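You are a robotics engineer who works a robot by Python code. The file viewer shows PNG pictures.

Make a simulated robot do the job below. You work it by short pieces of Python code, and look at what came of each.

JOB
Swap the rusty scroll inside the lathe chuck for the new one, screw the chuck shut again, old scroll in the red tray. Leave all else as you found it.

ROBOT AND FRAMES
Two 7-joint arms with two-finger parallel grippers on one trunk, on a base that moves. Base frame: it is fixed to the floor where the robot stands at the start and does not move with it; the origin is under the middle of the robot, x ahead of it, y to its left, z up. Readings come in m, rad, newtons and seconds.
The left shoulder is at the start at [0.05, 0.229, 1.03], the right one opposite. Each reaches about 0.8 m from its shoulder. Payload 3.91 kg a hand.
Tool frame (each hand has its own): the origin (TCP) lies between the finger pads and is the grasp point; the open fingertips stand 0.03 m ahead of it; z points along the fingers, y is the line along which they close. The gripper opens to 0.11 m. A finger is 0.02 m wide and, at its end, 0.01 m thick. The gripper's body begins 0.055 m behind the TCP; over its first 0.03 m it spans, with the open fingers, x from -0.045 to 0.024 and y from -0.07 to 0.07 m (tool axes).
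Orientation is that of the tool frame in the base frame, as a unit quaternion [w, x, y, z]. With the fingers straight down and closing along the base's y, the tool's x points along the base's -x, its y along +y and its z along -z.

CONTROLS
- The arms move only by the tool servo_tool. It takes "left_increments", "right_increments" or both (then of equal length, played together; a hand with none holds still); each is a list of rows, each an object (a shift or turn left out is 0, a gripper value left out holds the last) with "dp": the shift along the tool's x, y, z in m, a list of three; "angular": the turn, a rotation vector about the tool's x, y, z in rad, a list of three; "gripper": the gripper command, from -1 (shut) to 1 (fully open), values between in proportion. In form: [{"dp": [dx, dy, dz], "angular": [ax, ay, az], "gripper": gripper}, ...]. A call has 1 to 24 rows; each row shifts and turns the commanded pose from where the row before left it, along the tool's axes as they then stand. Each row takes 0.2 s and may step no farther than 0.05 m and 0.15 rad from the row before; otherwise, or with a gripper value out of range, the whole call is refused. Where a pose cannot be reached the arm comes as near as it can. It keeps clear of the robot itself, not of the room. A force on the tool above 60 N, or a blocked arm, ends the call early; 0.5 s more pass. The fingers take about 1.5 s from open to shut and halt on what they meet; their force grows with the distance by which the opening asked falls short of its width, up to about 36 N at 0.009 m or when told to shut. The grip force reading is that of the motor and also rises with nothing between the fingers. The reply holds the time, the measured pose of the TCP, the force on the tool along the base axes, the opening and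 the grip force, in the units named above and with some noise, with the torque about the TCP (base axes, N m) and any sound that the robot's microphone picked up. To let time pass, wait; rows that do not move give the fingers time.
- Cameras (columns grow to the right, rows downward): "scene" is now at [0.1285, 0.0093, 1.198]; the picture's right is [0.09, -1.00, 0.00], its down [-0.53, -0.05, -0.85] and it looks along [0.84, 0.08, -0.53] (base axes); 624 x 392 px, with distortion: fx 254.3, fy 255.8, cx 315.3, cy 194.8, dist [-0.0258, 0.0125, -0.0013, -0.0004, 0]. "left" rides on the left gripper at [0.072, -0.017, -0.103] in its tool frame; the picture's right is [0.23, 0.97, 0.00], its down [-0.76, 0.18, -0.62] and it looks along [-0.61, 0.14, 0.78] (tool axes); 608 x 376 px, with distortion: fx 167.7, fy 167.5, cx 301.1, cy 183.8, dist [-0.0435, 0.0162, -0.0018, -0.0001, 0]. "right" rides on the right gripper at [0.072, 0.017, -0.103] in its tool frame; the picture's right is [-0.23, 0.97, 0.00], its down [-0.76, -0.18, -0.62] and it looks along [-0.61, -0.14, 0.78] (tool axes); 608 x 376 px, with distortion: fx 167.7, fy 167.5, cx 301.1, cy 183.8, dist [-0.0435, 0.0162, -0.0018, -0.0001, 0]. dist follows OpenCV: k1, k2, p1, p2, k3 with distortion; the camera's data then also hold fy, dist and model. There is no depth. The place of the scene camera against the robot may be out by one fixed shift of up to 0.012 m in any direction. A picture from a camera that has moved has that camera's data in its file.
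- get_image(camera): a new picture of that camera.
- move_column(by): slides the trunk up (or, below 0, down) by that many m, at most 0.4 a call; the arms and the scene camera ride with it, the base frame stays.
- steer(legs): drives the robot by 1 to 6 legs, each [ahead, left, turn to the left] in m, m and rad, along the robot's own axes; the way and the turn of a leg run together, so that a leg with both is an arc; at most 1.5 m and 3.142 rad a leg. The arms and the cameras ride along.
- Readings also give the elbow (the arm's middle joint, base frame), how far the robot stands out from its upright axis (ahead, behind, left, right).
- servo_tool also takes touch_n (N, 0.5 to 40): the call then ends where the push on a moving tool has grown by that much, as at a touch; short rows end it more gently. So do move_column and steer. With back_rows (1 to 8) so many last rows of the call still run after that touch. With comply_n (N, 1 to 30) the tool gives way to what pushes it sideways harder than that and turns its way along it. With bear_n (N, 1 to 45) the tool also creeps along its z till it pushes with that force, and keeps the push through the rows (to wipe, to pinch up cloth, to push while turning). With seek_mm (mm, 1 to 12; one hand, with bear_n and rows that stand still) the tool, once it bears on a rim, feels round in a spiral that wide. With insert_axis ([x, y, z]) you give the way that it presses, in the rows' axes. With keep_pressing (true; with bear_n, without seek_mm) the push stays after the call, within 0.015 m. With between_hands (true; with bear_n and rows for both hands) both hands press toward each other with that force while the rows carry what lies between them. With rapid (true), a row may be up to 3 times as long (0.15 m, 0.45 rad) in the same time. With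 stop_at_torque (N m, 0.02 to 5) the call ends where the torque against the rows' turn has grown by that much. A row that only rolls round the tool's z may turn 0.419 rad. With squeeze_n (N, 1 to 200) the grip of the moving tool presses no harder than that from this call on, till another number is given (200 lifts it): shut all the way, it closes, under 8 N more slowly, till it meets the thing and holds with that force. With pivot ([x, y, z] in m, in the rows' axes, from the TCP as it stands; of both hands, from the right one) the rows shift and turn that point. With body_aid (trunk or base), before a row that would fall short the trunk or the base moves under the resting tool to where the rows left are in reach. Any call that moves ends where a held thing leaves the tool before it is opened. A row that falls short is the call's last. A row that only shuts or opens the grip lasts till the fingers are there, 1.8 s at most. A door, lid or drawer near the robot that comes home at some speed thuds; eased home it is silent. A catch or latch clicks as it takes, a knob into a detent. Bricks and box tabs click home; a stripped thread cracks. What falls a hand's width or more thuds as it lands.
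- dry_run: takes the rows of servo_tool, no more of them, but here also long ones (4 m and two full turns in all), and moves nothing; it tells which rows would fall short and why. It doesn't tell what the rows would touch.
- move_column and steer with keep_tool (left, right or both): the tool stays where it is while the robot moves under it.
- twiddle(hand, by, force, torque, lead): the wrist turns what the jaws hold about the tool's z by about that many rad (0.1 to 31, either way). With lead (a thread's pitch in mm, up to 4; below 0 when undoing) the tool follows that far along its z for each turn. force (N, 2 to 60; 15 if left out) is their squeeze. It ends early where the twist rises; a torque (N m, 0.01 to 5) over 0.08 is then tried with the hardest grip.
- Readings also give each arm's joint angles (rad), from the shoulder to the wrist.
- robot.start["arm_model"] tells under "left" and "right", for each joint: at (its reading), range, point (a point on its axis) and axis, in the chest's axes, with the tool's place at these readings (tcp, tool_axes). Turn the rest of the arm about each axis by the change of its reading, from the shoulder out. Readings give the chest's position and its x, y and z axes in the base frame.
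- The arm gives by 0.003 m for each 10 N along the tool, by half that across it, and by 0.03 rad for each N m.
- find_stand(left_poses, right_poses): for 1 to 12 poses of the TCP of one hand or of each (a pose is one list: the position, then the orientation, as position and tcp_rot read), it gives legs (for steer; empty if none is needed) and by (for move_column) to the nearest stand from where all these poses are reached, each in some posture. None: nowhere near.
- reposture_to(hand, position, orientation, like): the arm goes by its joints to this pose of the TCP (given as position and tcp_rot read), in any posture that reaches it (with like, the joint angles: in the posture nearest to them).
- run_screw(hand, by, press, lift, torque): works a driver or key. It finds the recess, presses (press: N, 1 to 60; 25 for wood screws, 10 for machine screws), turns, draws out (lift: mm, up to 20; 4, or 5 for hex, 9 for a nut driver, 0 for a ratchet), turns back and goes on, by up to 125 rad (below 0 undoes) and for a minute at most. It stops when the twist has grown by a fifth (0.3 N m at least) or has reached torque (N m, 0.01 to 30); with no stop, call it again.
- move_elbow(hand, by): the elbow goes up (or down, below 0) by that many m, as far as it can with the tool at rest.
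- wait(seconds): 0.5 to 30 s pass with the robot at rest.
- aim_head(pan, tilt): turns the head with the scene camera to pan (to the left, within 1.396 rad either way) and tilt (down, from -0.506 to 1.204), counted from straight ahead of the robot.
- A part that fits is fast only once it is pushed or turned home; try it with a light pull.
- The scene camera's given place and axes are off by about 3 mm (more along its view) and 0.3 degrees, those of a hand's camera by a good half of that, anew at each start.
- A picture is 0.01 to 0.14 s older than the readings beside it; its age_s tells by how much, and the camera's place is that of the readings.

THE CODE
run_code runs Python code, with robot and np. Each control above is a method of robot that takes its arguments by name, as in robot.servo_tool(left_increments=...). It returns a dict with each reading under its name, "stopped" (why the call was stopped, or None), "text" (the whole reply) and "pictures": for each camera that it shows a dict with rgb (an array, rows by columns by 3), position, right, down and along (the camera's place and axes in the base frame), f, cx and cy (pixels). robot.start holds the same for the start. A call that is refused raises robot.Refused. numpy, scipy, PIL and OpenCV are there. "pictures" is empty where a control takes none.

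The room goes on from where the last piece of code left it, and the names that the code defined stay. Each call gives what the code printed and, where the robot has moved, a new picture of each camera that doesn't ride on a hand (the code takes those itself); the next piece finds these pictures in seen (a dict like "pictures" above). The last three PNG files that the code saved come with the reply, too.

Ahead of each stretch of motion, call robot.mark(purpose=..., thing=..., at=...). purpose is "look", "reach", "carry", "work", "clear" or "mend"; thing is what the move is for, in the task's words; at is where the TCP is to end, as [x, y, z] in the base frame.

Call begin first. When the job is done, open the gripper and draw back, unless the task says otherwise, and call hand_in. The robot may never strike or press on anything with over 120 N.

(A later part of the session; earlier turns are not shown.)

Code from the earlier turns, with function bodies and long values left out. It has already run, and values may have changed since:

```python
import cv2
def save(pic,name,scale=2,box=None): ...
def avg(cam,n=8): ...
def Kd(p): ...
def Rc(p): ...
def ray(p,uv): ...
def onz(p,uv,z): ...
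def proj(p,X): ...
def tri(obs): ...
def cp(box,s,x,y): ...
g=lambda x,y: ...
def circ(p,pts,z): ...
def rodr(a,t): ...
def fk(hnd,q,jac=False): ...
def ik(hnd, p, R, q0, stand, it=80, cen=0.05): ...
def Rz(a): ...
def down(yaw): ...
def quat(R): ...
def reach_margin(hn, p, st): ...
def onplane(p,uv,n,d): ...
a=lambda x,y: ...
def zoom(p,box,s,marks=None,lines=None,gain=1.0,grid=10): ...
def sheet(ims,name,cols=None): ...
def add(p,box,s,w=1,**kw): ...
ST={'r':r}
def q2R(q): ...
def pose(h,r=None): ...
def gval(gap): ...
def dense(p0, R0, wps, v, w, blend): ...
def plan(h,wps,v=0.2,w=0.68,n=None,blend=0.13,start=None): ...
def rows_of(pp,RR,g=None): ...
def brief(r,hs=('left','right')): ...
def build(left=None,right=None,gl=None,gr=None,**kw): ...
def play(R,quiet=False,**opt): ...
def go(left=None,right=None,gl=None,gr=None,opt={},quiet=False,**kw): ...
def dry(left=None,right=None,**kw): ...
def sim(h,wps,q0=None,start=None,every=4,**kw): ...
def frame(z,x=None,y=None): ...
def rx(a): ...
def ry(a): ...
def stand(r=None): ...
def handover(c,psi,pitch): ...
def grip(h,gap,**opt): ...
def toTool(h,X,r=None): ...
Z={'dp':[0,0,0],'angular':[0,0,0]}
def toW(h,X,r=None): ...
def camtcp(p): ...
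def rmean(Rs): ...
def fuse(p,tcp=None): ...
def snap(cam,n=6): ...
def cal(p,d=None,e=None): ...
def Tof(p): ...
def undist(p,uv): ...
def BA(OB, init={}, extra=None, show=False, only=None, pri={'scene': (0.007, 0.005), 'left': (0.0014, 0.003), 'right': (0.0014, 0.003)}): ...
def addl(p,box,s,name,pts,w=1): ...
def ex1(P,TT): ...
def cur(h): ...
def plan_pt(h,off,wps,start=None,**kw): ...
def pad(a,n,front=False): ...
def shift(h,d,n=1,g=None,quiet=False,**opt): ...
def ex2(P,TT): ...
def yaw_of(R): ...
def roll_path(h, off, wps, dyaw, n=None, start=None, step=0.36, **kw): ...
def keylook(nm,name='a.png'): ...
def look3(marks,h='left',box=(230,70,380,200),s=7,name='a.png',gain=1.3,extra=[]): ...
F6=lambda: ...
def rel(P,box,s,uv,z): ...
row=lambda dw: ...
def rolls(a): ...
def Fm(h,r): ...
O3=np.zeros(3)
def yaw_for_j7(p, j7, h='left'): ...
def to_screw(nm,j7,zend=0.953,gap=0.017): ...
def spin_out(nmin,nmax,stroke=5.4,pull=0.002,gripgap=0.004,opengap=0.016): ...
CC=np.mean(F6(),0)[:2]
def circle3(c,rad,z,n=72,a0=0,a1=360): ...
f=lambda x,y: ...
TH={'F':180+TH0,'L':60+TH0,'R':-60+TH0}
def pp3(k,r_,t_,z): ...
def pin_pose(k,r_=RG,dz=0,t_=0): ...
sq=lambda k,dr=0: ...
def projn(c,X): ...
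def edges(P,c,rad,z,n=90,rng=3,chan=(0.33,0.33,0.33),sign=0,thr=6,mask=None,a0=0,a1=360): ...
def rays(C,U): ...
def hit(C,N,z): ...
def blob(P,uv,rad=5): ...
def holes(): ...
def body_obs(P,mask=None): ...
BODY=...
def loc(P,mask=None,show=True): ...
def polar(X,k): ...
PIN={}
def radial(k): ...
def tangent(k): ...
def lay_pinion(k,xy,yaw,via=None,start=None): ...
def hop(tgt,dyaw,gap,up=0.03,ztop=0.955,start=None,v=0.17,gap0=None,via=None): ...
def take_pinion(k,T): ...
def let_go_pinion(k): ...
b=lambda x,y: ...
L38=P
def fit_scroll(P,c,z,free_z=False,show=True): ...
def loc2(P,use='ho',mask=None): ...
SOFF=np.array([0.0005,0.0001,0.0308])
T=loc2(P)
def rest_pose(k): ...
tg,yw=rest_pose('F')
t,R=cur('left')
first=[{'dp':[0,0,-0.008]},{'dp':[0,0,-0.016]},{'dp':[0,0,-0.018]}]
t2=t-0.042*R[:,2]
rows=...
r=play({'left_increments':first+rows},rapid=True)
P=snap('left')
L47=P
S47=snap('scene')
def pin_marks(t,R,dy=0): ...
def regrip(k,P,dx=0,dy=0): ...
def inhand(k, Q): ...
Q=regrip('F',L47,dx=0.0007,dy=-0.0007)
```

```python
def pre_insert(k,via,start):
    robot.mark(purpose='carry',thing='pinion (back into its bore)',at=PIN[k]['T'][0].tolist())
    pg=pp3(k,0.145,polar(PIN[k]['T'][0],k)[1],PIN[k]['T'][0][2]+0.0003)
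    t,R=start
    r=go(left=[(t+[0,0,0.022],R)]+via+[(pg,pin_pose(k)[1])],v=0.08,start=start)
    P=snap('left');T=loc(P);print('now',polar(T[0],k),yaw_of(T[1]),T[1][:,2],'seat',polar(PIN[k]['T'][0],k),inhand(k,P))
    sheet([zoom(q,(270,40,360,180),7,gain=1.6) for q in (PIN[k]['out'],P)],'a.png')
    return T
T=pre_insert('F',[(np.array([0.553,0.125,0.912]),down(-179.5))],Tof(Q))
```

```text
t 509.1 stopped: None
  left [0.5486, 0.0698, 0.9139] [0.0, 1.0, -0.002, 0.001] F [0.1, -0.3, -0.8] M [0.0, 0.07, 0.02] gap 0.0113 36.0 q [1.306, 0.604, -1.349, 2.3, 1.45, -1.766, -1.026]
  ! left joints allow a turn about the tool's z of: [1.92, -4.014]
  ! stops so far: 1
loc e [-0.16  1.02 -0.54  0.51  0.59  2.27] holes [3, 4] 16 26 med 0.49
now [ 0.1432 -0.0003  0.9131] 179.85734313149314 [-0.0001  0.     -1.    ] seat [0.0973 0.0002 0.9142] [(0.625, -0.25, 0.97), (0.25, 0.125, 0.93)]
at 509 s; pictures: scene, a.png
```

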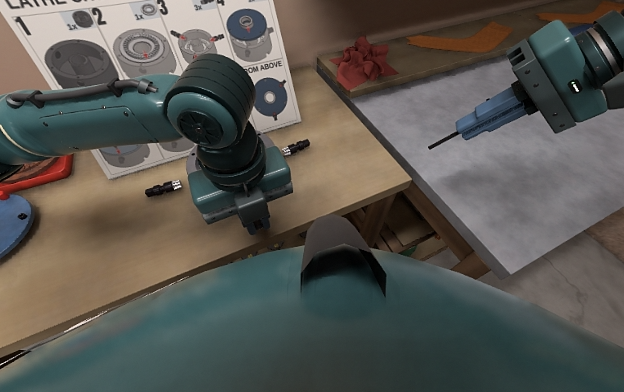

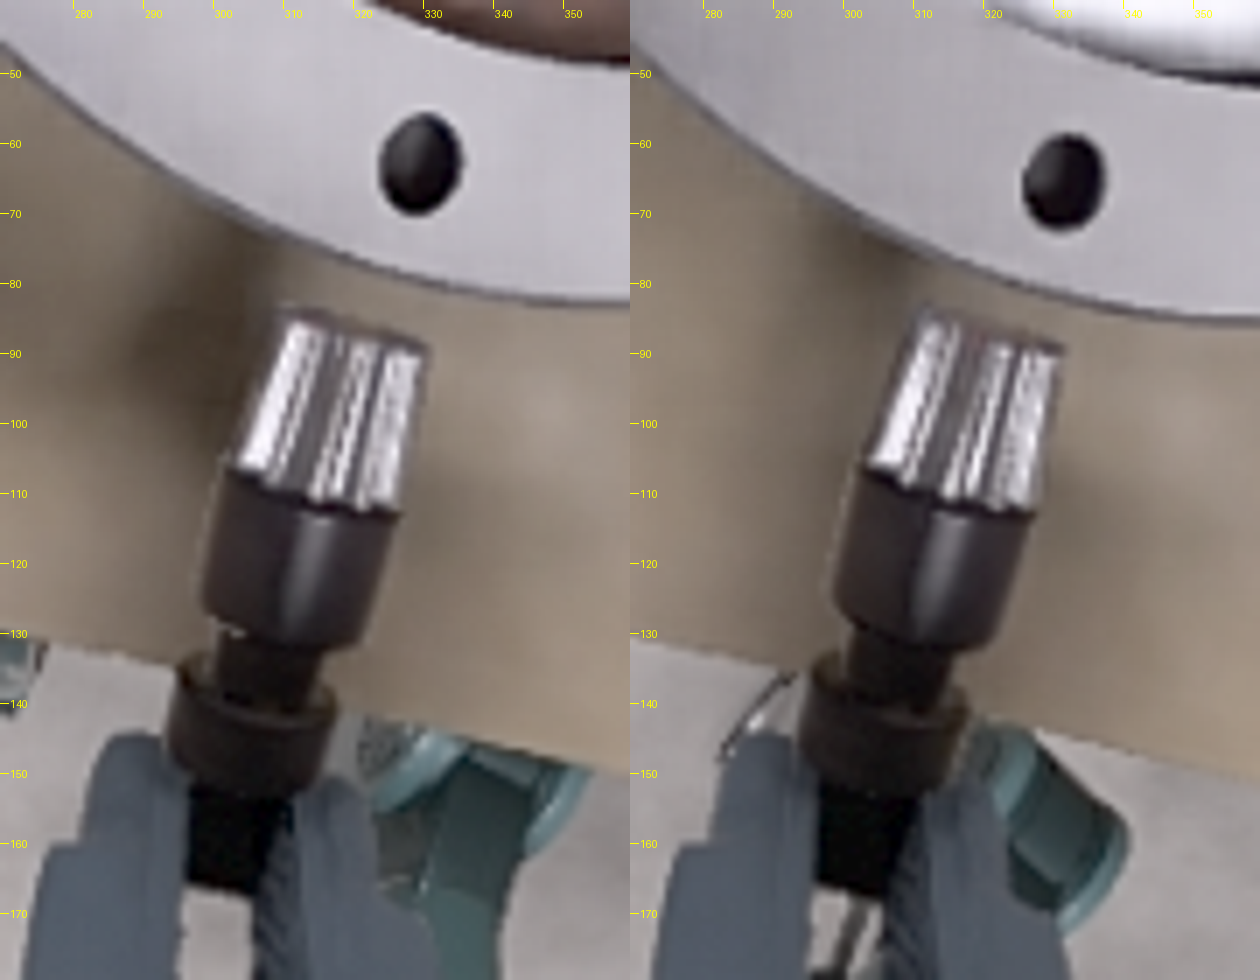

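```python
def insert(k,T,dt=0.0,dr=0.0):
    a=polar(T[0],k);s_=polar(PIN[k]['T'][0],k);R=pose('left')[1]
    rw=lambda dw:{'dp':[float(x) for x in R.T@np.array(dw)]}
    L=a[0]-s_[0]-dr
    rows=[rw((s_[1]+dt-a[1])*tangent(k)+[0,0,s_[2]+0.0002-a[2]]-0.002*radial(k))]+[rw(-(L-0.002)/10*radial(k))]*10
    r=play({'left_increments':rows+[Z]},touch_n=8)
    P=snap('left');T=loc(P);print('now',polar(T[0],k),yaw_of(T[1]),T[1][:,2],'seat',s_);PIN[k]['in']=P
    sheet([zoom(q,(270,70,360,180),8,gain=1.6) for q in (PIN[k]['pic'],P)],'a.png')
    return T
T=insert('F',T,dt=-0.0003)
```

```text
t 511.7 stopped: None
  left [0.5925, 0.0702, 0.9151] [-0.001, 1.0, -0.002, -0.001] F [-0.3, 1.7, -1.2] M [0.03, 0.05, 0.06] gap 0.0113 35.8 q [1.374, 0.677, -1.393, 2.19, 1.478, -1.703, -1.194]
  ! left joints allow a turn about the tool's z of: [1.745, -4.189]
  ! stops so far: 1
loc e [ 0.29  0.63 -1.11 -0.46  0.8  -0.22] holes [2, 4] 31 40 med 0.55
now [0.0987 0.0002 0.9142] 179.73466331350505 [-0.0038  0.0016 -1.    ] seat [0.0973 0.0002 0.9142]
at 512 s; pictures: scene, a.png
```

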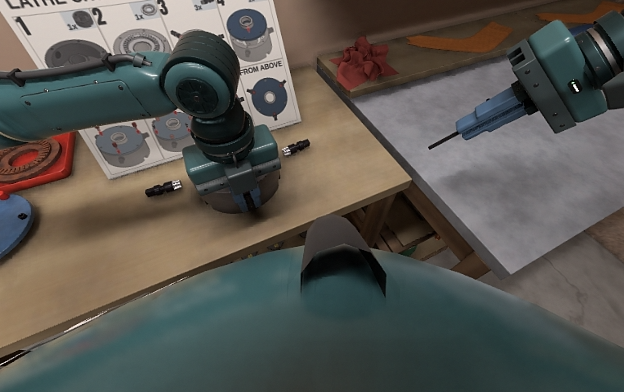

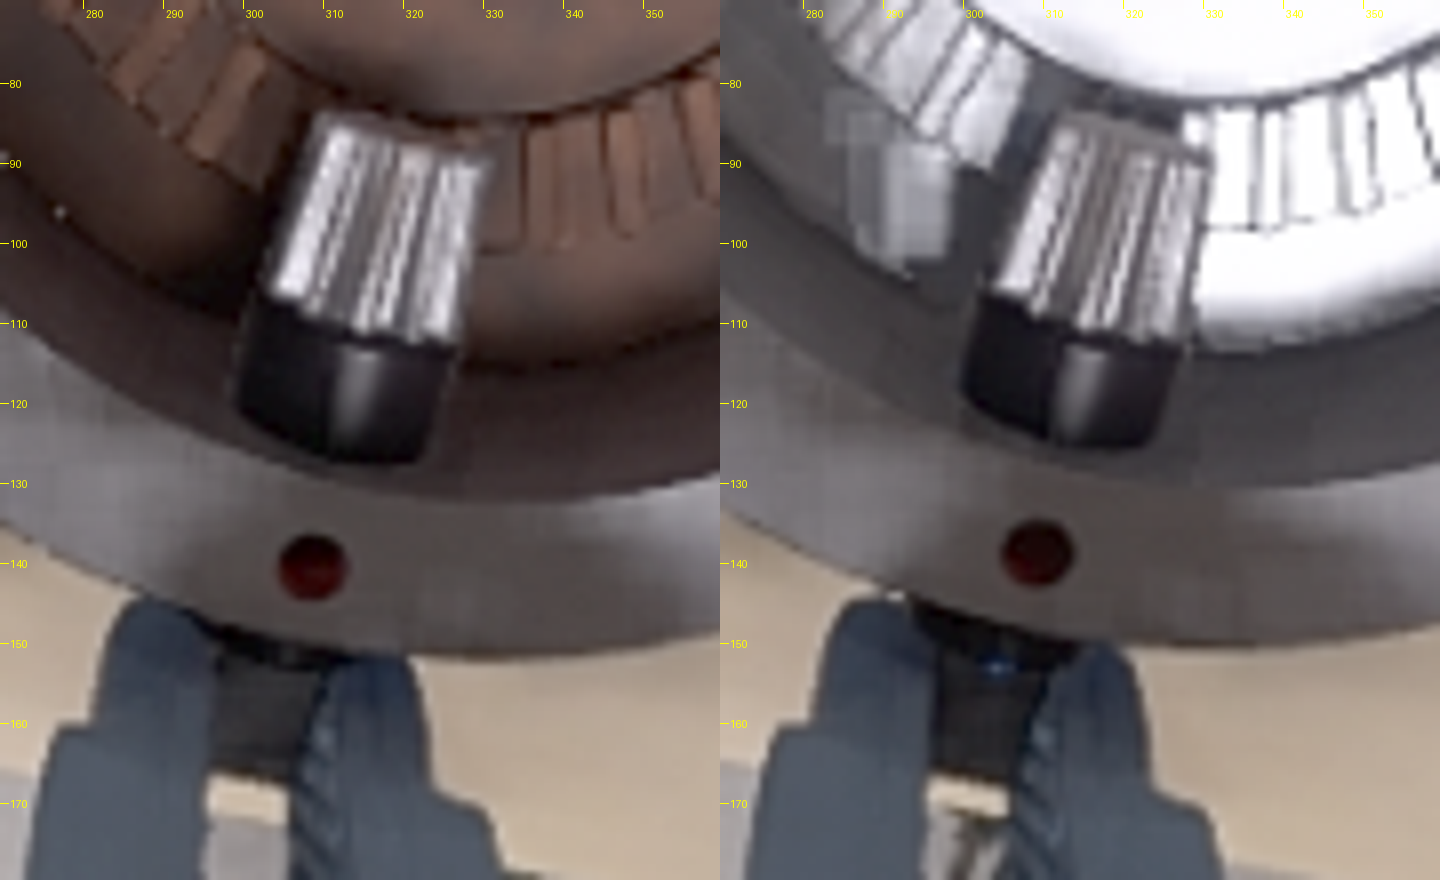

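```python
print(cur('left'))
print(PIN['F'].keys(), PIN['R'].keys())
```

```text
(array([0.5924, 0.0697, 0.9153]), array([[ 1.    , -0.0044, -0.003 ],
       [-0.0044, -1.    ,  0.002 ],
       [-0.003 , -0.002 , -1.    ]]))
dict_keys(['pic', 'T', 'out', 'laid', 'rest', 'dy', 're', 'in']) dict_keys(['pic', 'T', 'out', 'laid', 'rest', 'dy'])
at 512 s; pictures: none, as the robot has not moved
```

```python
for k in 'FRL': print(k,{a:(b if a in('dy',) else type(b)) for a,b in PIN[k].items()}, PIN[k]['T'][0], polar(PIN[k]['T'][0],k))
```

```text
F {'pic': <class 'dict'>, 'T': <class 'tuple'>, 'out': <class 'dict'>, 'laid': <class 'dict'>, 'rest': <class 'dict'>, 'dy': 0.003, 're': <class 'dict'>, 'in': <class 'dict'>} [0.5941 0.0703 0.9142] [0.0973 0.0002 0.9142]
R {'pic': <class 'dict'>, 'T': <class 'tuple'>, 'out': <class 'dict'>, 'laid': <class 'dict'>, 'rest': <class 'dict'>, 'dy': -0.002} [ 0.74   -0.0159  0.9141] [0.0983 0.0003 0.9141]
L {'pic': <class 'dict'>, 'T': <class 'tuple'>, 'out': <class 'dict'>, 'laid': <class 'dict'>, 'rest': <class 'dict'>, 'dy': -0.0018} [0.7405 0.1536 0.9136] [0.0972 0.0004 0.9136]
at 512 s; pictures: none, as the robot has not moved
```

```python
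robot.mark(purpose='work',thing='front pinion (push home)',at=PIN['F']['T'][0].tolist())
R=pose('left')[1]
d=R.T@(-0.0014*radial('F'))
r=play({'left_increments':[{'dp':[float(x) for x in d]},Z,Z]},touch_n=10)
P=snap('left');T=loc(P);print('now',polar(T[0],'F'),'seat',polar(PIN['F']['T'][0],'F'));PIN['F']['in']=P
sheet([zoom(q,(270,70,360,180),8,gain=1.6) for q in (PIN['F']['pic'],P)],'a.png')
```

```text
t 512.5 stopped: None
  left [0.594, 0.0699, 0.915] [0.0, 1.0, -0.003, 0.0] F [-0.3, 0.2, -0.3] M [0.0, 0.01, 0.0] gap 0.0113 36.2 q [1.374, 0.682, -1.393, 2.19, 1.477, -1.702, -1.201]
  ! left joints allow a turn about the tool's z of: [1.745, -4.189]
  ! stops so far: 1
loc e [ 0.52  0.36 -1.04 -0.22  0.95  0.82] holes [2, 4] 34 39 med 0.53
now [ 0.097  -0.0002  0.9139] seat [0.0973 0.0002 0.9142]
at 513 s; pictures: scene, a.png
```

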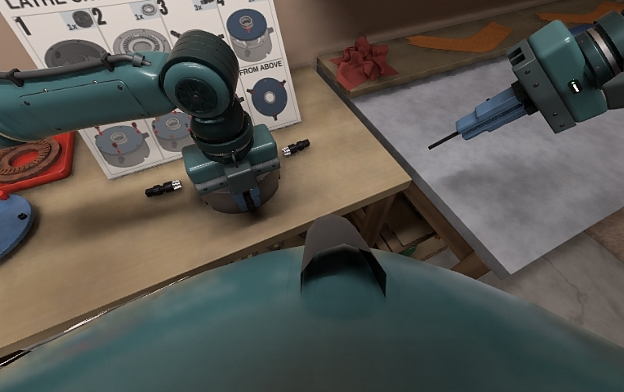

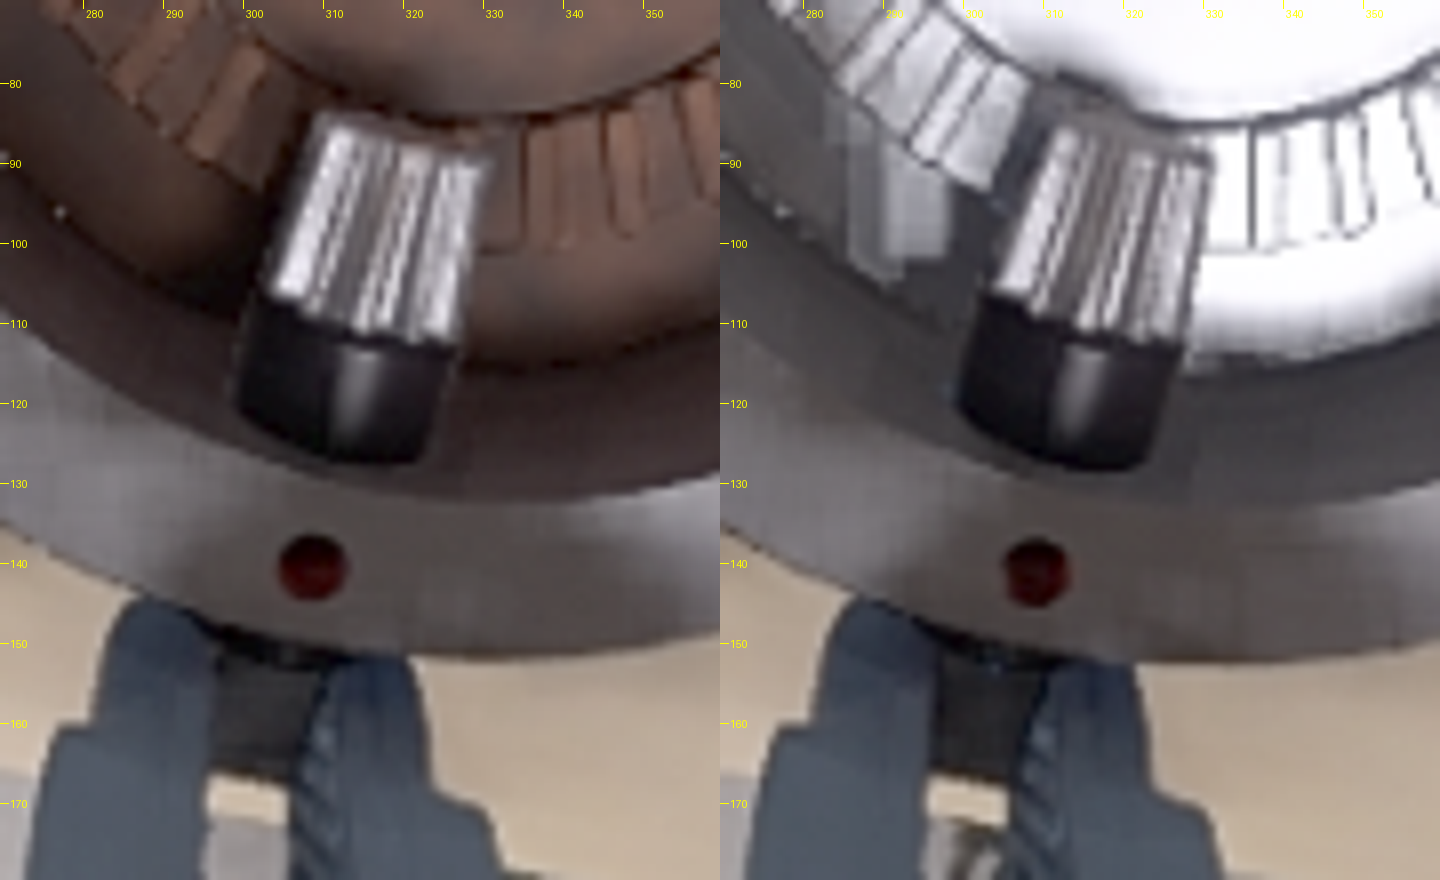

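```python
tg,yw=rest_pose('R');print(tg,yw)
q0=np.array(ST['r']['left_joint angles'])
for nm,p,y in [('Rrest',tg,yw),('Rin',PIN['R']['T'][0],TH['R']),('Lrest',rest_pose('L')[0],rest_pose('L')[1]),('Lin',PIN['L']['T'][0],TH['L'])]:
    q=q0.copy();q[6]=0;print(nm,ik('left',p,down(y),q,stand())[0].round(2))
robot.mark(purpose='clear',thing='front pinion',at=(PIN['F']['T'][0]+[0,0,0.03]).tolist())
grip('left',0.024)
t,R=cur('left')
dy=(yw-yaw_of(R))%360;print(dy)
robot.mark(purpose='reach',thing='right pinion',at=tg.tolist())
r=hop(tg+[0,0,0.022],dy,0.026,start=(t,R))
P=snap('left');print(Tof(P)[0],yaw_of(Tof(P)[1]))
tl,Rl=Tof(PIN['R']['laid'])
sheet([zoom(P,(260,50,370,190),7,marks=proj(cal(P),pin_marks(tl,Rl,PIN['R']['dy'])),gain=1.4),zoom(PIN['R']['laid'],(260,50,370,190),7,marks=proj(cal(PIN['R']['laid']),pin_marks(tl,Rl,0)),gain=1.4)],'a.png')
```

```text
[ 0.7208 -0.0922  0.875 ] -85.93936477584622
Rrest [ 1.45  0.2  -1.55  1.22  1.46 -1.53 -0.02]
Rin [ 1.54  0.45 -1.56  1.47  1.54 -1.57  0.42]
Lrest [ 1.59  1.25 -1.76  2.03  1.5  -1.41 -3.  ]
Lin [ 1.44  0.99 -1.44  1.89  1.51 -1.61  2.4 ]
t 513.1 stopped: None
  left [0.594, 0.07, 0.9151] [0.0, 1.0, -0.003, 0.0] F [0.4, -0.3, 0.7] M [-0.01, 0.01, -0.02] gap 0.0245 0.1 q [1.374, 0.682, -1.393, 2.19, 1.477, -1.702, -1.201]
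  ! left joints allow a turn about the tool's z of: [1.745, -4.189]
  ! stops so far: 1
94.43183201580467
t 516.2 stopped: None
  left [0.7208, -0.0924, 0.8957] [-0.002, 0.68, 0.733, 0.002] F [0.3, 0.2, -0.2] M [0.02, 0.02, 0.0] gap 0.0259 0.0 q [1.4, 0.182, -1.393, 1.213, 1.363, -1.653, -0.031]
  ! left joints allow a turn about the tool's z of: [2.967, -3.142]
  ! stops so far: 1
[ 0.7216 -0.0927  0.8951] -85.77782688590534
at 516 s; pictures: scene, a.png
```

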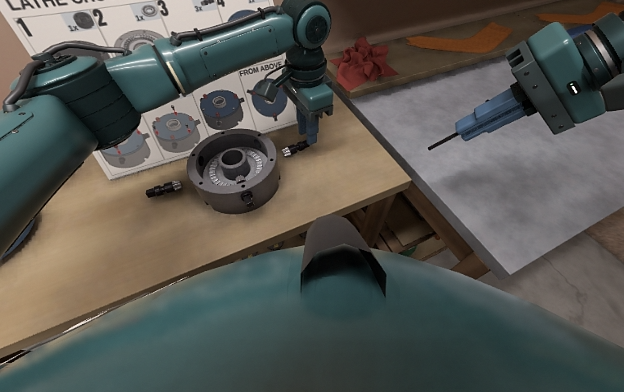

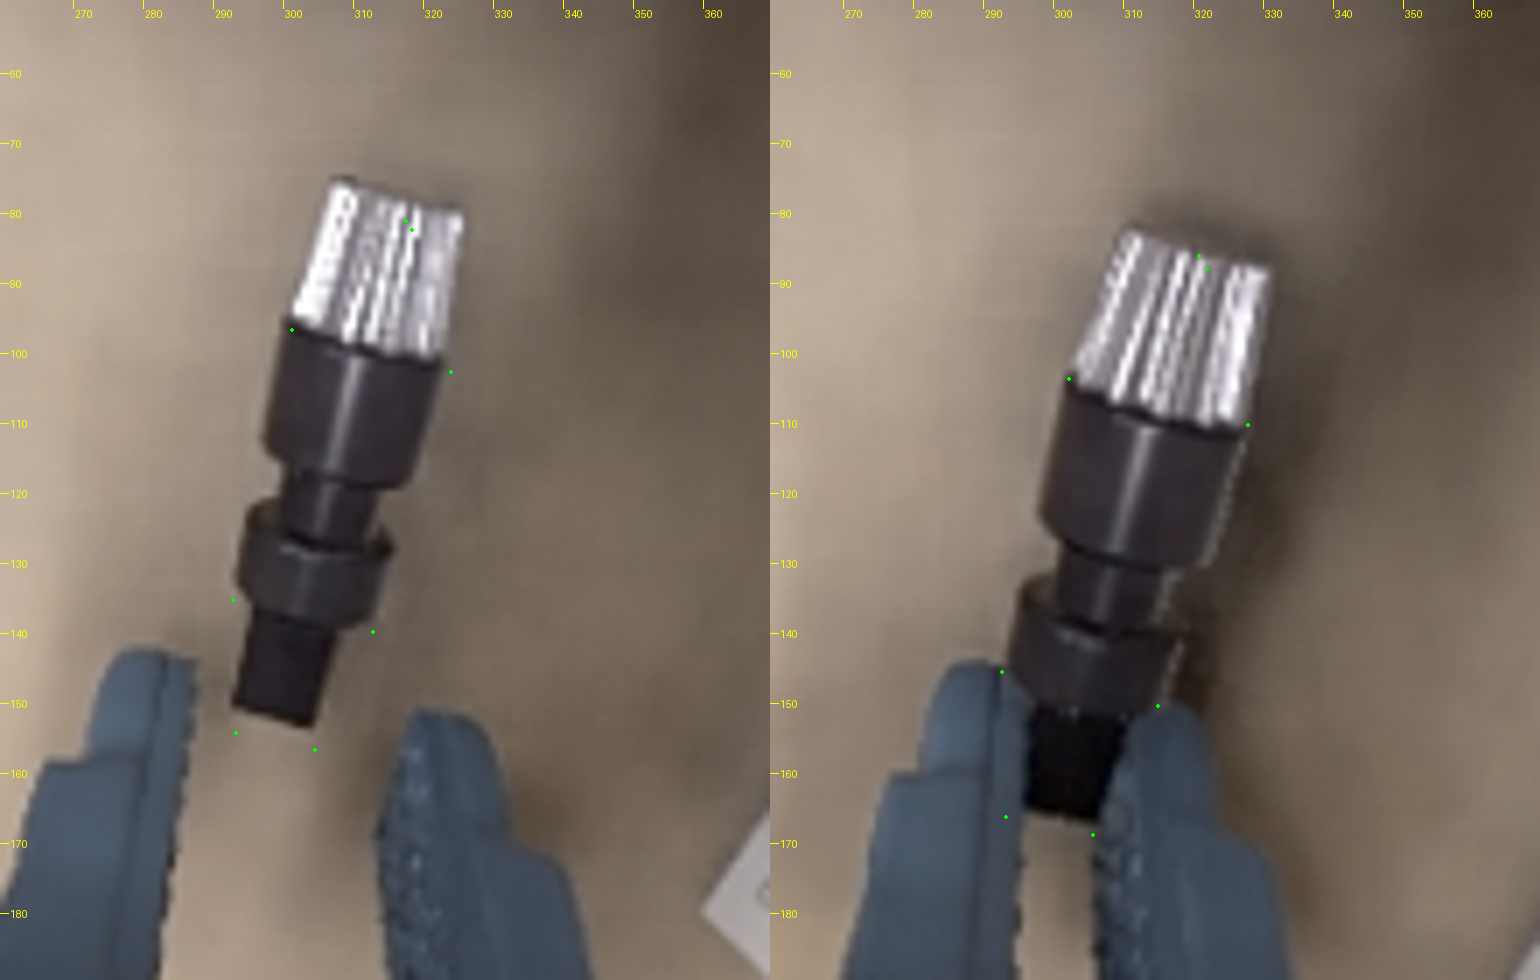

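```python
Q=regrip('R',P,0.0009,-0.0008);print(inhand('R',Q))
sheet([zoom(q,(270,60,360,180),7,gain=1.5) for q in (PIN['R']['out'],Q)],'a.png')
```

```text
t 518.1 stopped: None
  left [0.7194, -0.0908, 0.8747] [0.0, 0.682, 0.732, 0.0] F [0.4, 0.3, -0.6] M [-0.03, -0.02, -0.05] gap 0.0113 36.2 q [1.379, 0.194, -1.428, 1.229, 1.36, -1.604, -0.026]
  ! left joints allow a turn about the tool's z of: [2.967, -3.316]
  ! stops so far: 1
[ 0.7196 -0.0906  0.8749]
[(0.375, 1.0, 0.97), (0.0, 0.375, 0.98)]
at 518 s; pictures: scene, a.png
```

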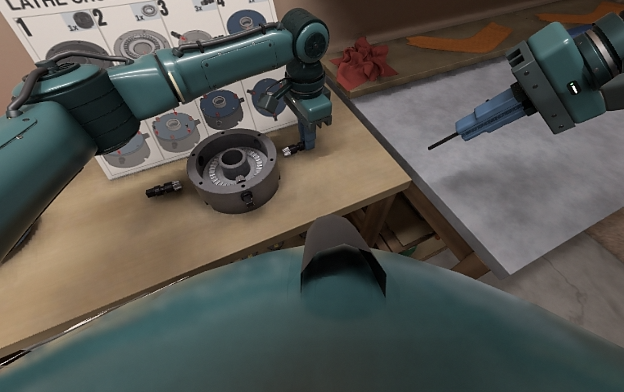

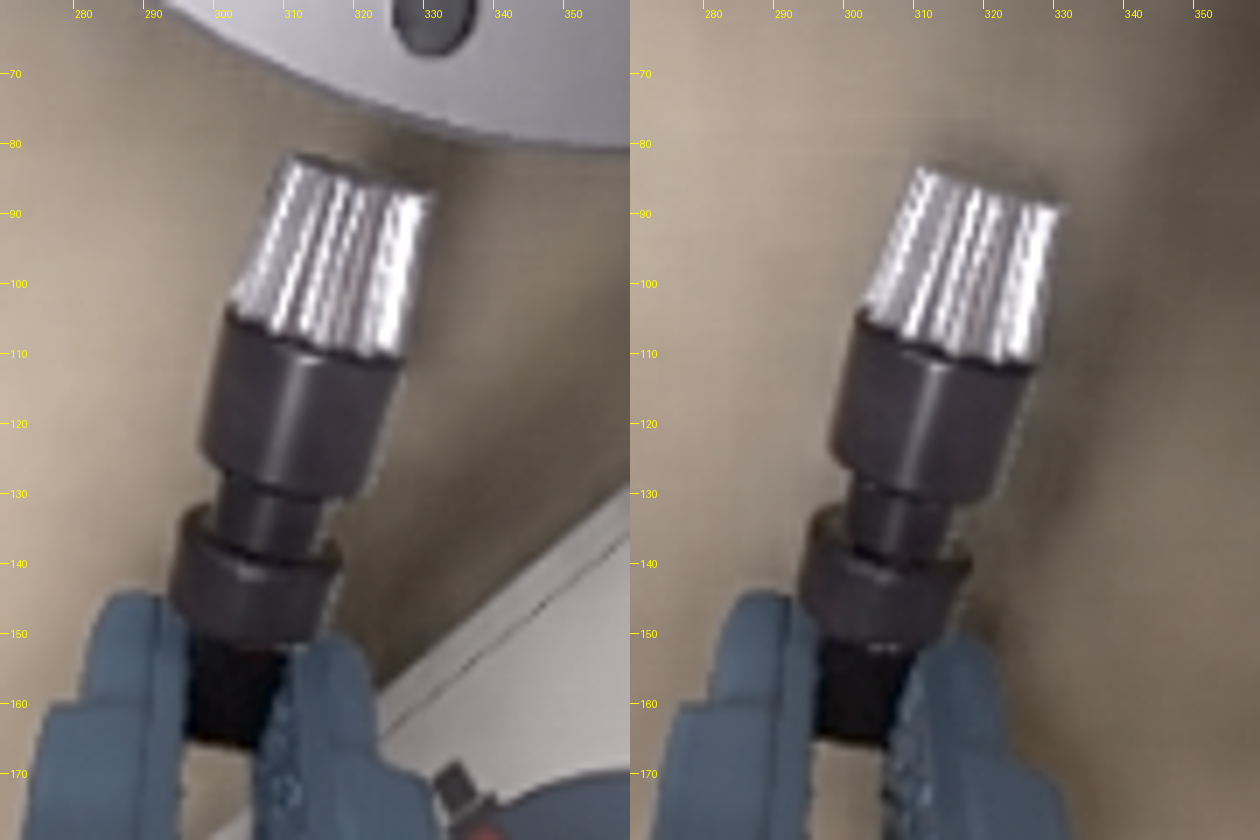

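```python
T=pre_insert('R',[],Tof(Q))
```

```text
t 520.0 stopped: None
  left [0.7625, -0.0574, 0.9151] [0.0, 0.506, 0.863, -0.001] F [0.0, -0.1, -1.0] M [-0.03, 0.02, 0.02] gap 0.0112 36.1 q [1.422, 0.279, -1.349, 1.208, 1.375, -1.686, 0.297]
  ! left joints allow a turn about the tool's z of: [3.316, -2.793]
  ! stops so far: 1
loc e [-0.24  0.01 -0.22 -0.27  0.11  0.9 ] holes [5] 10 24 med 0.25
now [ 0.1456 -0.0008  0.9152] -60.76289201721505 [-0.0013 -0.0027 -1.    ] seat [0.0983 0.0003 0.9141] [(0.375, 1.0, 0.96), (0.0, 0.25, 0.96)]
at 520 s; pictures: scene, a.png
```

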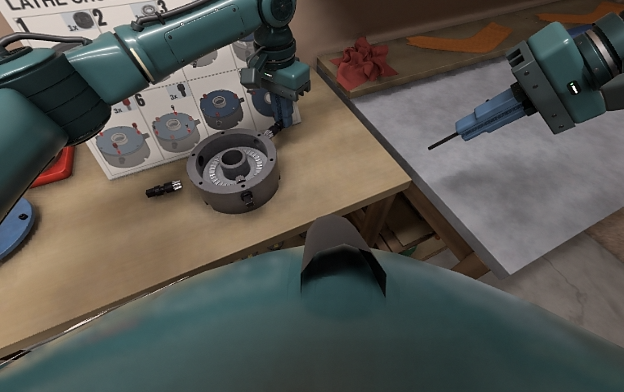

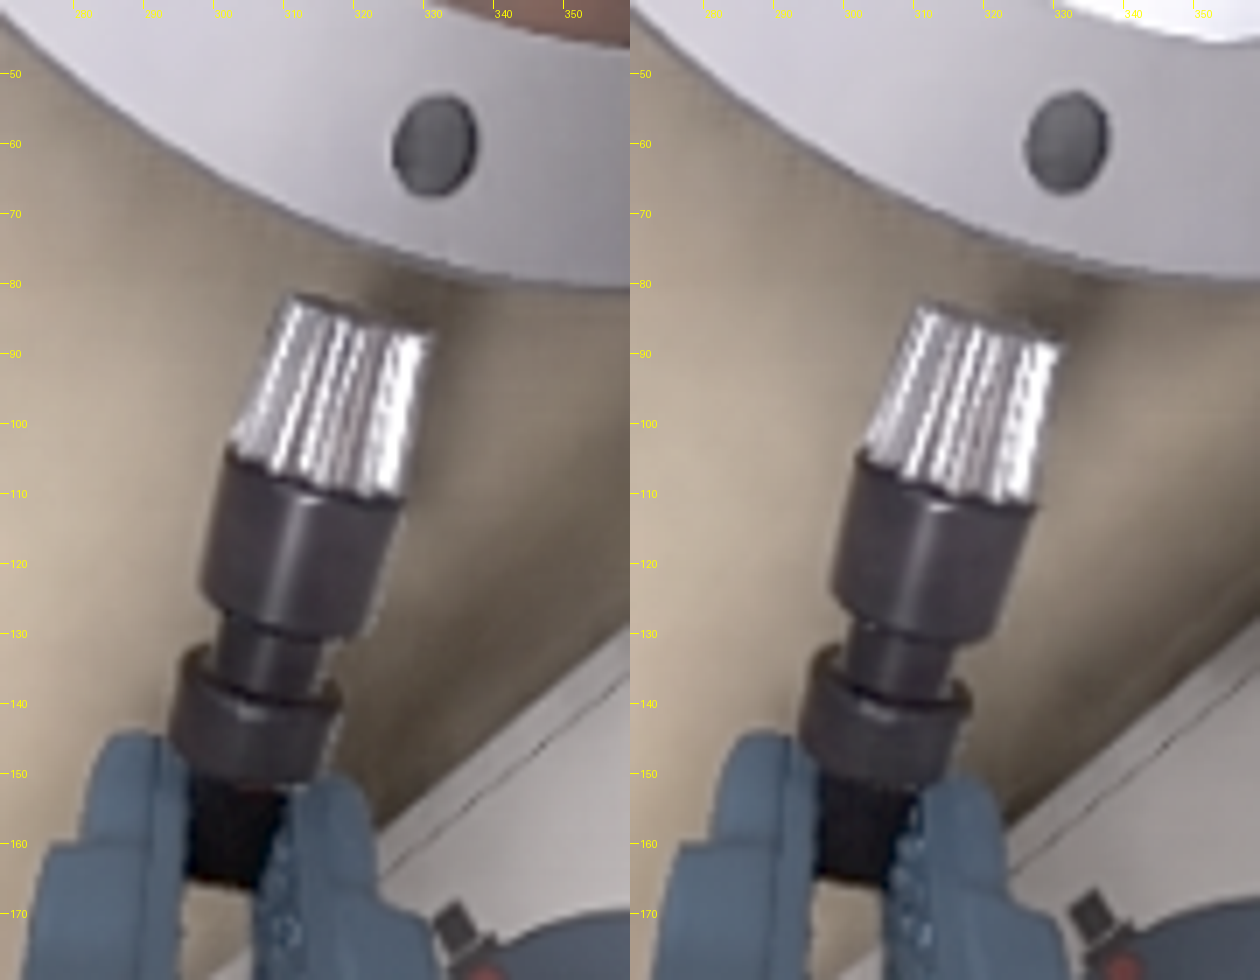

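```python
To=loc(PIN['R']['out']);print('out was',polar(To[0],'R'),yaw_of(To[1]))
robot.mark(purpose='work',thing='right pinion (slide into its bore)',at=PIN['R']['T'][0].tolist())
T=insert('R',T,dt=-0.0004,dr=-0.0009)
```

```text
loc e [ 0.12  0.55 -0.34 -0.56  0.25  1.2 ] holes [5] 20 25 med 0.33
out was [0.1454 0.0002 0.9121] -60.36273845937886
t 522.6 stopped: None
  left [0.7398, -0.0157, 0.9167] [0.0, 0.507, 0.862, 0.0] F [1.0, -0.8, 3.3] M [-0.03, 0.0, 0.02] gap 0.0112 35.8 q [1.398, 0.436, -1.347, 1.471, 1.4, -1.7, 0.4]
  ! left joints allow a turn about the tool's z of: [3.316, -2.618]
  ! stops so far: 1
loc e [ 0.02 -0.35 -1.34 -2.25  0.4   1.53] holes [0, 4, 5] 36 42 med 0.43
now [ 0.0979 -0.0004  0.9152] -60.90642159622821 [-0.0008 -0.0038 -1.    ] seat [0.0983 0.0003 0.9141]
at 523 s; pictures: scene, a.png
```

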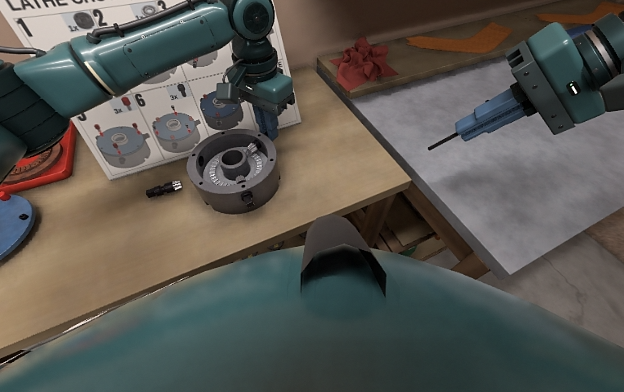

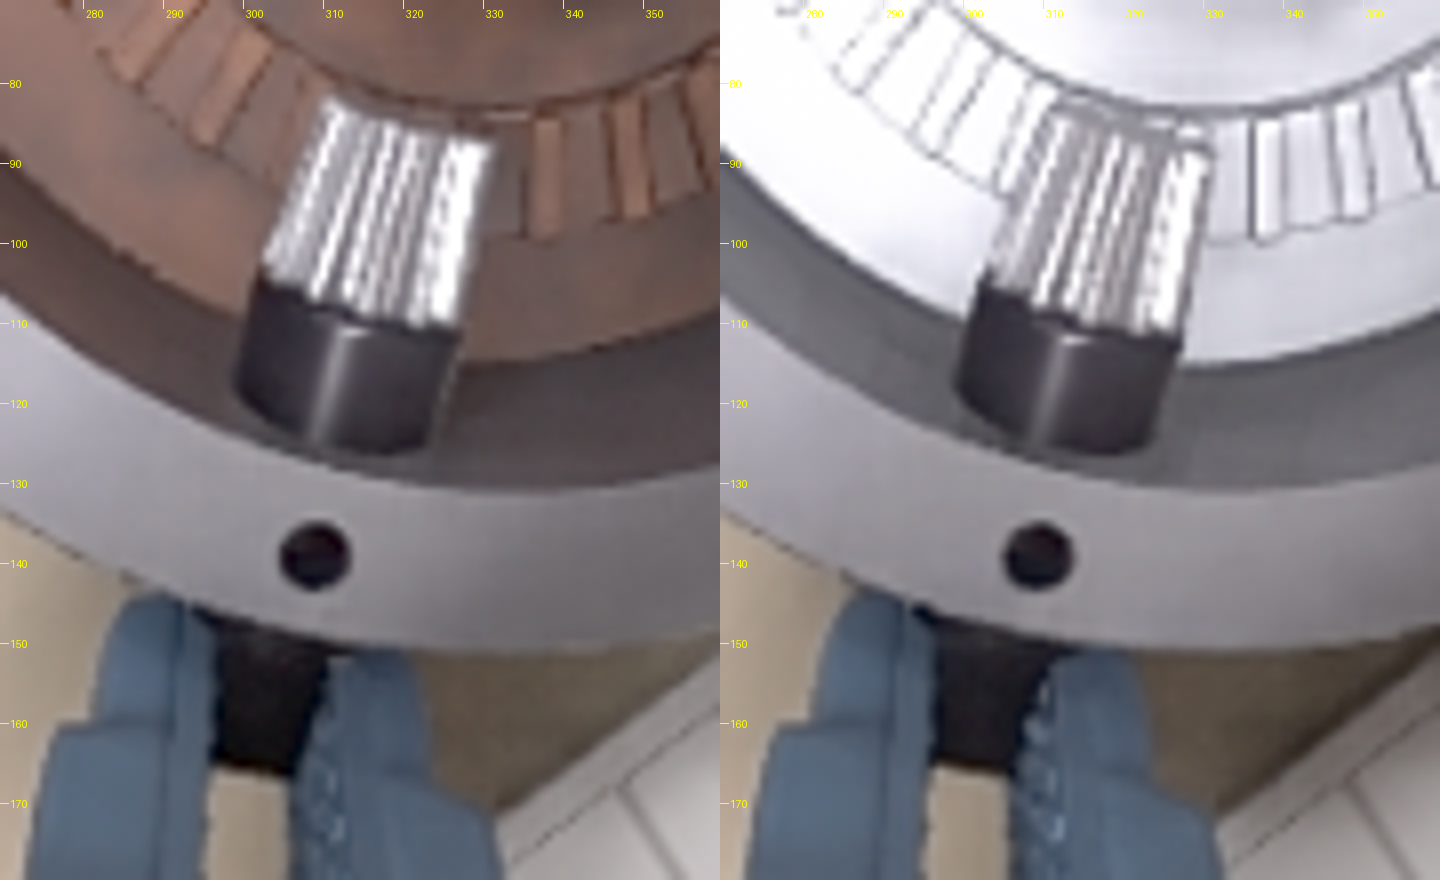

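```python
print(robot.start['arm_model']['left'].keys() if isinstance(robot.start['arm_model']['left'],dict) else robot.start['arm_model']['left'])
tg,yw=rest_pose('L');print(tg,yw)
t,R=cur('left');t2=t-0.03*R[:,2]
for dy in [(yw-yaw_of(R))%360,(yw-yaw_of(R))%360-360]:
    w=[np.r_[t2[:2],0.96],np.r_[tg[:2],0.96],tg]
    rows=[{'dp':[0,0,-0.03]}]+rows_of(*roll_path('left',O3,w,dy,v=0.17,start=(t2,R),step=0.27))
    print(dy,len(rows));print(robot.dry_run(left_increments=rows)['text'])
```

```text
dict_keys(['at', 'range', 'point', 'axis', 'slides', 'tcp', 'tool_axes'])
[0.7274 0.2359 0.873 ] 87.71181604415294
148.70602900899414 14
every row is in reach
-211.29397099100586 17
left hand would fall short: row 15, 16, 17 (row 15: joint 7 at its end (1 is at the shoulder); short by 0.018 m and 0.175 rad; another posture of the arm reaches the last pose; with body_aid the robot looks for a place from which the rows are in reach)
at 523 s; pictures: scene
```

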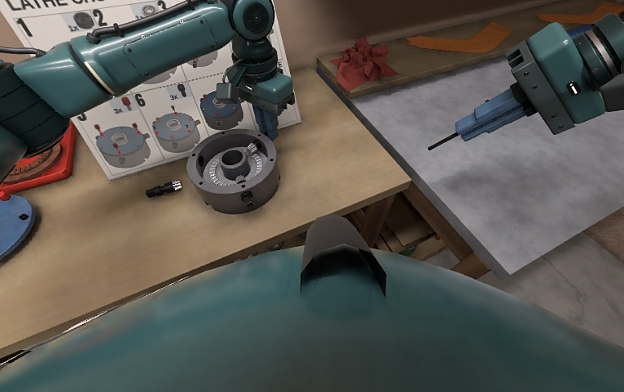

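```python
robot.mark(purpose='clear',thing='right pinion',at=(PIN['R']['T'][0]+[0,0,0.03]).tolist())
grip('left',0.024)
t,R=cur('left');dy=(yw-yaw_of(R))%360
robot.mark(purpose='reach',thing='left pinion',at=tg.tolist())
r=hop(tg+[0,0,0.022],dy,0.026,start=(t,R),ztop=0.965)
P=snap('left');print(Tof(P)[0],yaw_of(Tof(P)[1]))
tl,Rl=Tof(PIN['L']['laid'])
sheet([zoom(P,(260,50,370,190),7,marks=proj(cal(P),pin_marks(tl,Rl,PIN['L']['dy'])),gain=1.4),zoom(PIN['L']['laid'],(260,50,370,190),7,marks=proj(cal(PIN['L']['laid']),pin_marks(tl,Rl,0)),gain=1.4)],'a.png')
```

```text
t 523.2 stopped: None
  left [0.7401, -0.0169, 0.9154] [-0.001, 0.505, 0.863, 0.0] F [0.5, -0.4, 0.1] M [0.02, 0.02, 0.0] gap 0.024 0.0 q [1.395, 0.436, -1.349, 1.471, 1.4, -1.7, 0.405]
  ! left joints allow a turn about the tool's z of: [3.316, -2.618]
  ! stops so far: 1
t 526.6 stopped: None
  left [0.7297, 0.2375, 0.8949] [0.0, -0.695, 0.719, 0.001] F [-0.2, -0.4, 0.1] M [-0.01, 0.03, -0.02] gap 0.0262 0.0 q [1.194, 1.248, -1.239, 2.037, 1.454, -1.602, 2.763]
  ! left joints allow a turn about the tool's z of: [5.76, -0.175]
  ! stops so far: 1
[0.7289 0.2377 0.8943] 88.04457042446474
at 527 s; pictures: scene, a.png
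```

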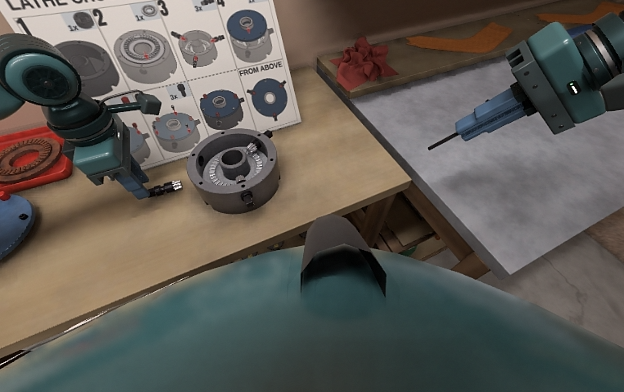

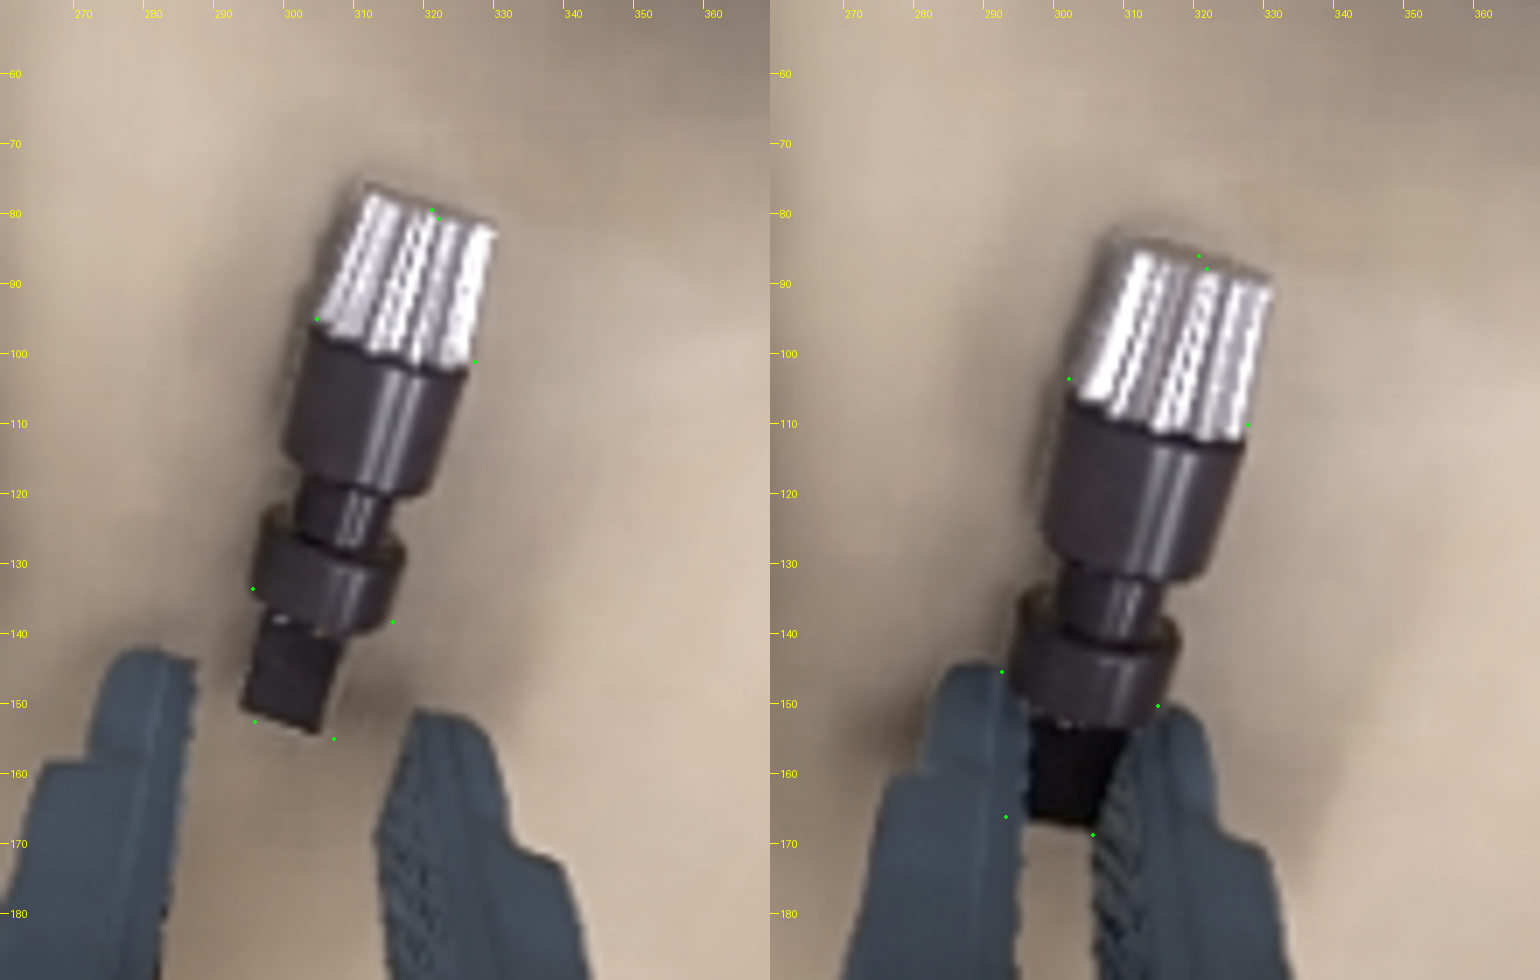

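```python
Q=regrip('L',P,0.0005,-0.0013);print(inhand('L',Q))
sheet([zoom(q,(270,60,360,180),7,gain=1.5) for q in (PIN['L']['out'],Q)],'a.png')
```

```text
t 528.4 stopped: None
  left [0.7276, 0.2338, 0.8748] [0.002, -0.691, 0.723, -0.003] F [0.5, 0.8, 0.3] M [-0.01, -0.01, 0.01] gap 0.0114 35.8 q [1.152, 1.237, -1.258, 2.032, 1.408, -1.55, 2.758]
  ! left joints allow a turn about the tool's z of: [5.76, -0.175]
  ! stops so far: 1
[0.7278 0.2337 0.874 ]
[(-0.625, 1.0, 0.95), (-0.125, 0.625, 0.91)]
at 528 s; pictures: scene, a.png
```

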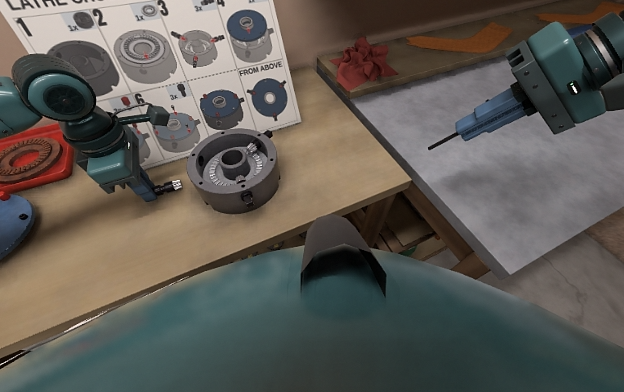

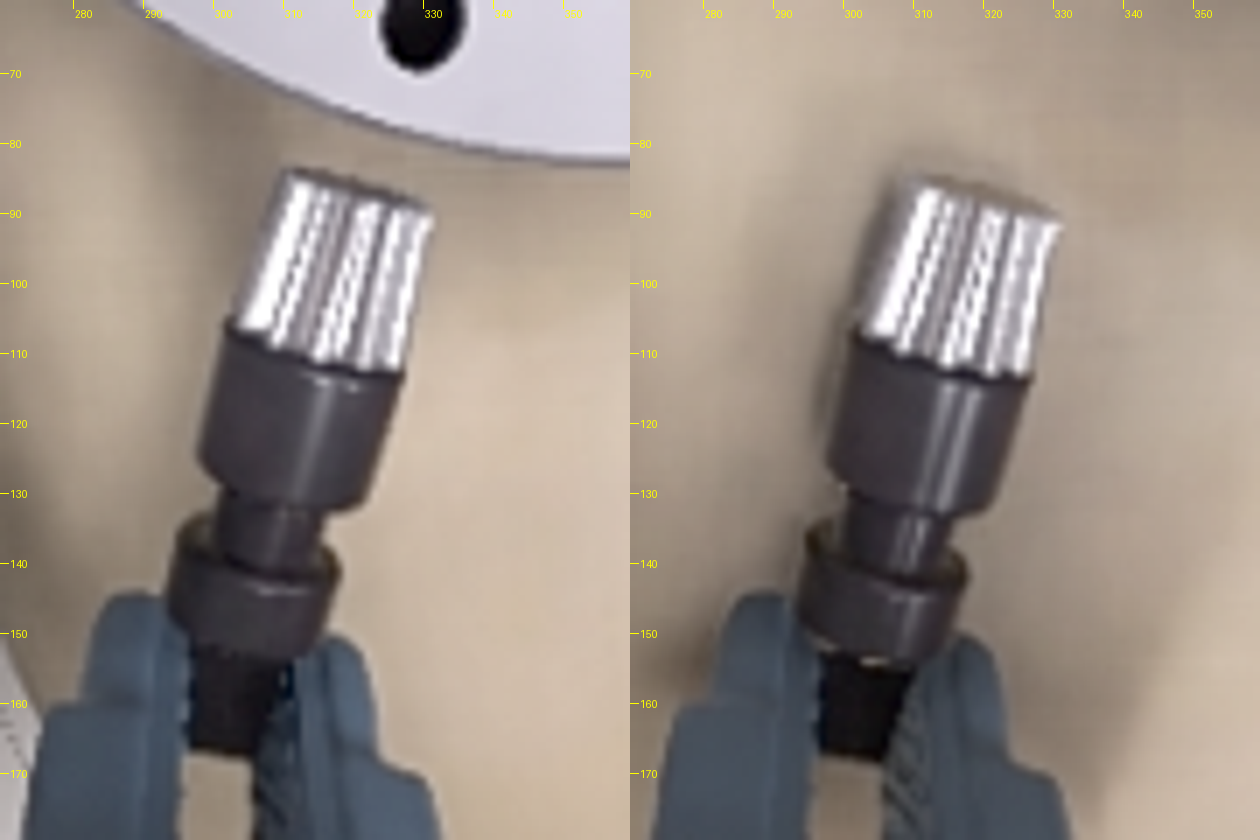

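```python
T=pre_insert('L',[],Tof(Q))
To=loc(PIN['L']['out']);print('out was',polar(To[0],'L'),yaw_of(To[1]),BODY)
```

```text
t 530.6 stopped: None
  left [0.7664, 0.1945, 0.9147] [0.0, -0.497, 0.868, 0.003] F [-0.9, -0.3, -1.2] M [0.05, -0.02, -0.02] gap 0.0114 36.2 q [1.26, 1.061, -1.215, 1.85, 1.45, -1.695, 2.251]
  ! left joints allow a turn about the tool's z of: [5.236, -0.698]
  ! stops so far: 1
loc e [-0.46 -0.55 -0.43  0.1  -0.38  1.47] holes [1] 11 25 med 0.21
now [ 0.1453 -0.0005  0.9141] 59.61238384245763 [-0.003   0.0058 -1.    ] seat [0.0972 0.0004 0.9136] [(-0.5, 0.875, 0.98), (-0.25, 0.5, 1.0)]
loc e [-0.36 -0.05  0.02  0.   -0.26  0.7 ] holes [1] 21 26 med 0.28
out was [0.1443 0.0009 0.9139] 59.76174217781307 {'z': np.float64(0.9046903811407762), 'ri': np.float64(0.06374201626647347), 'ro': np.float64(0.07929906441032725), 'rb': np.float64(0.07203573017377038)}
at 531 s; pictures: scene, a.png
```

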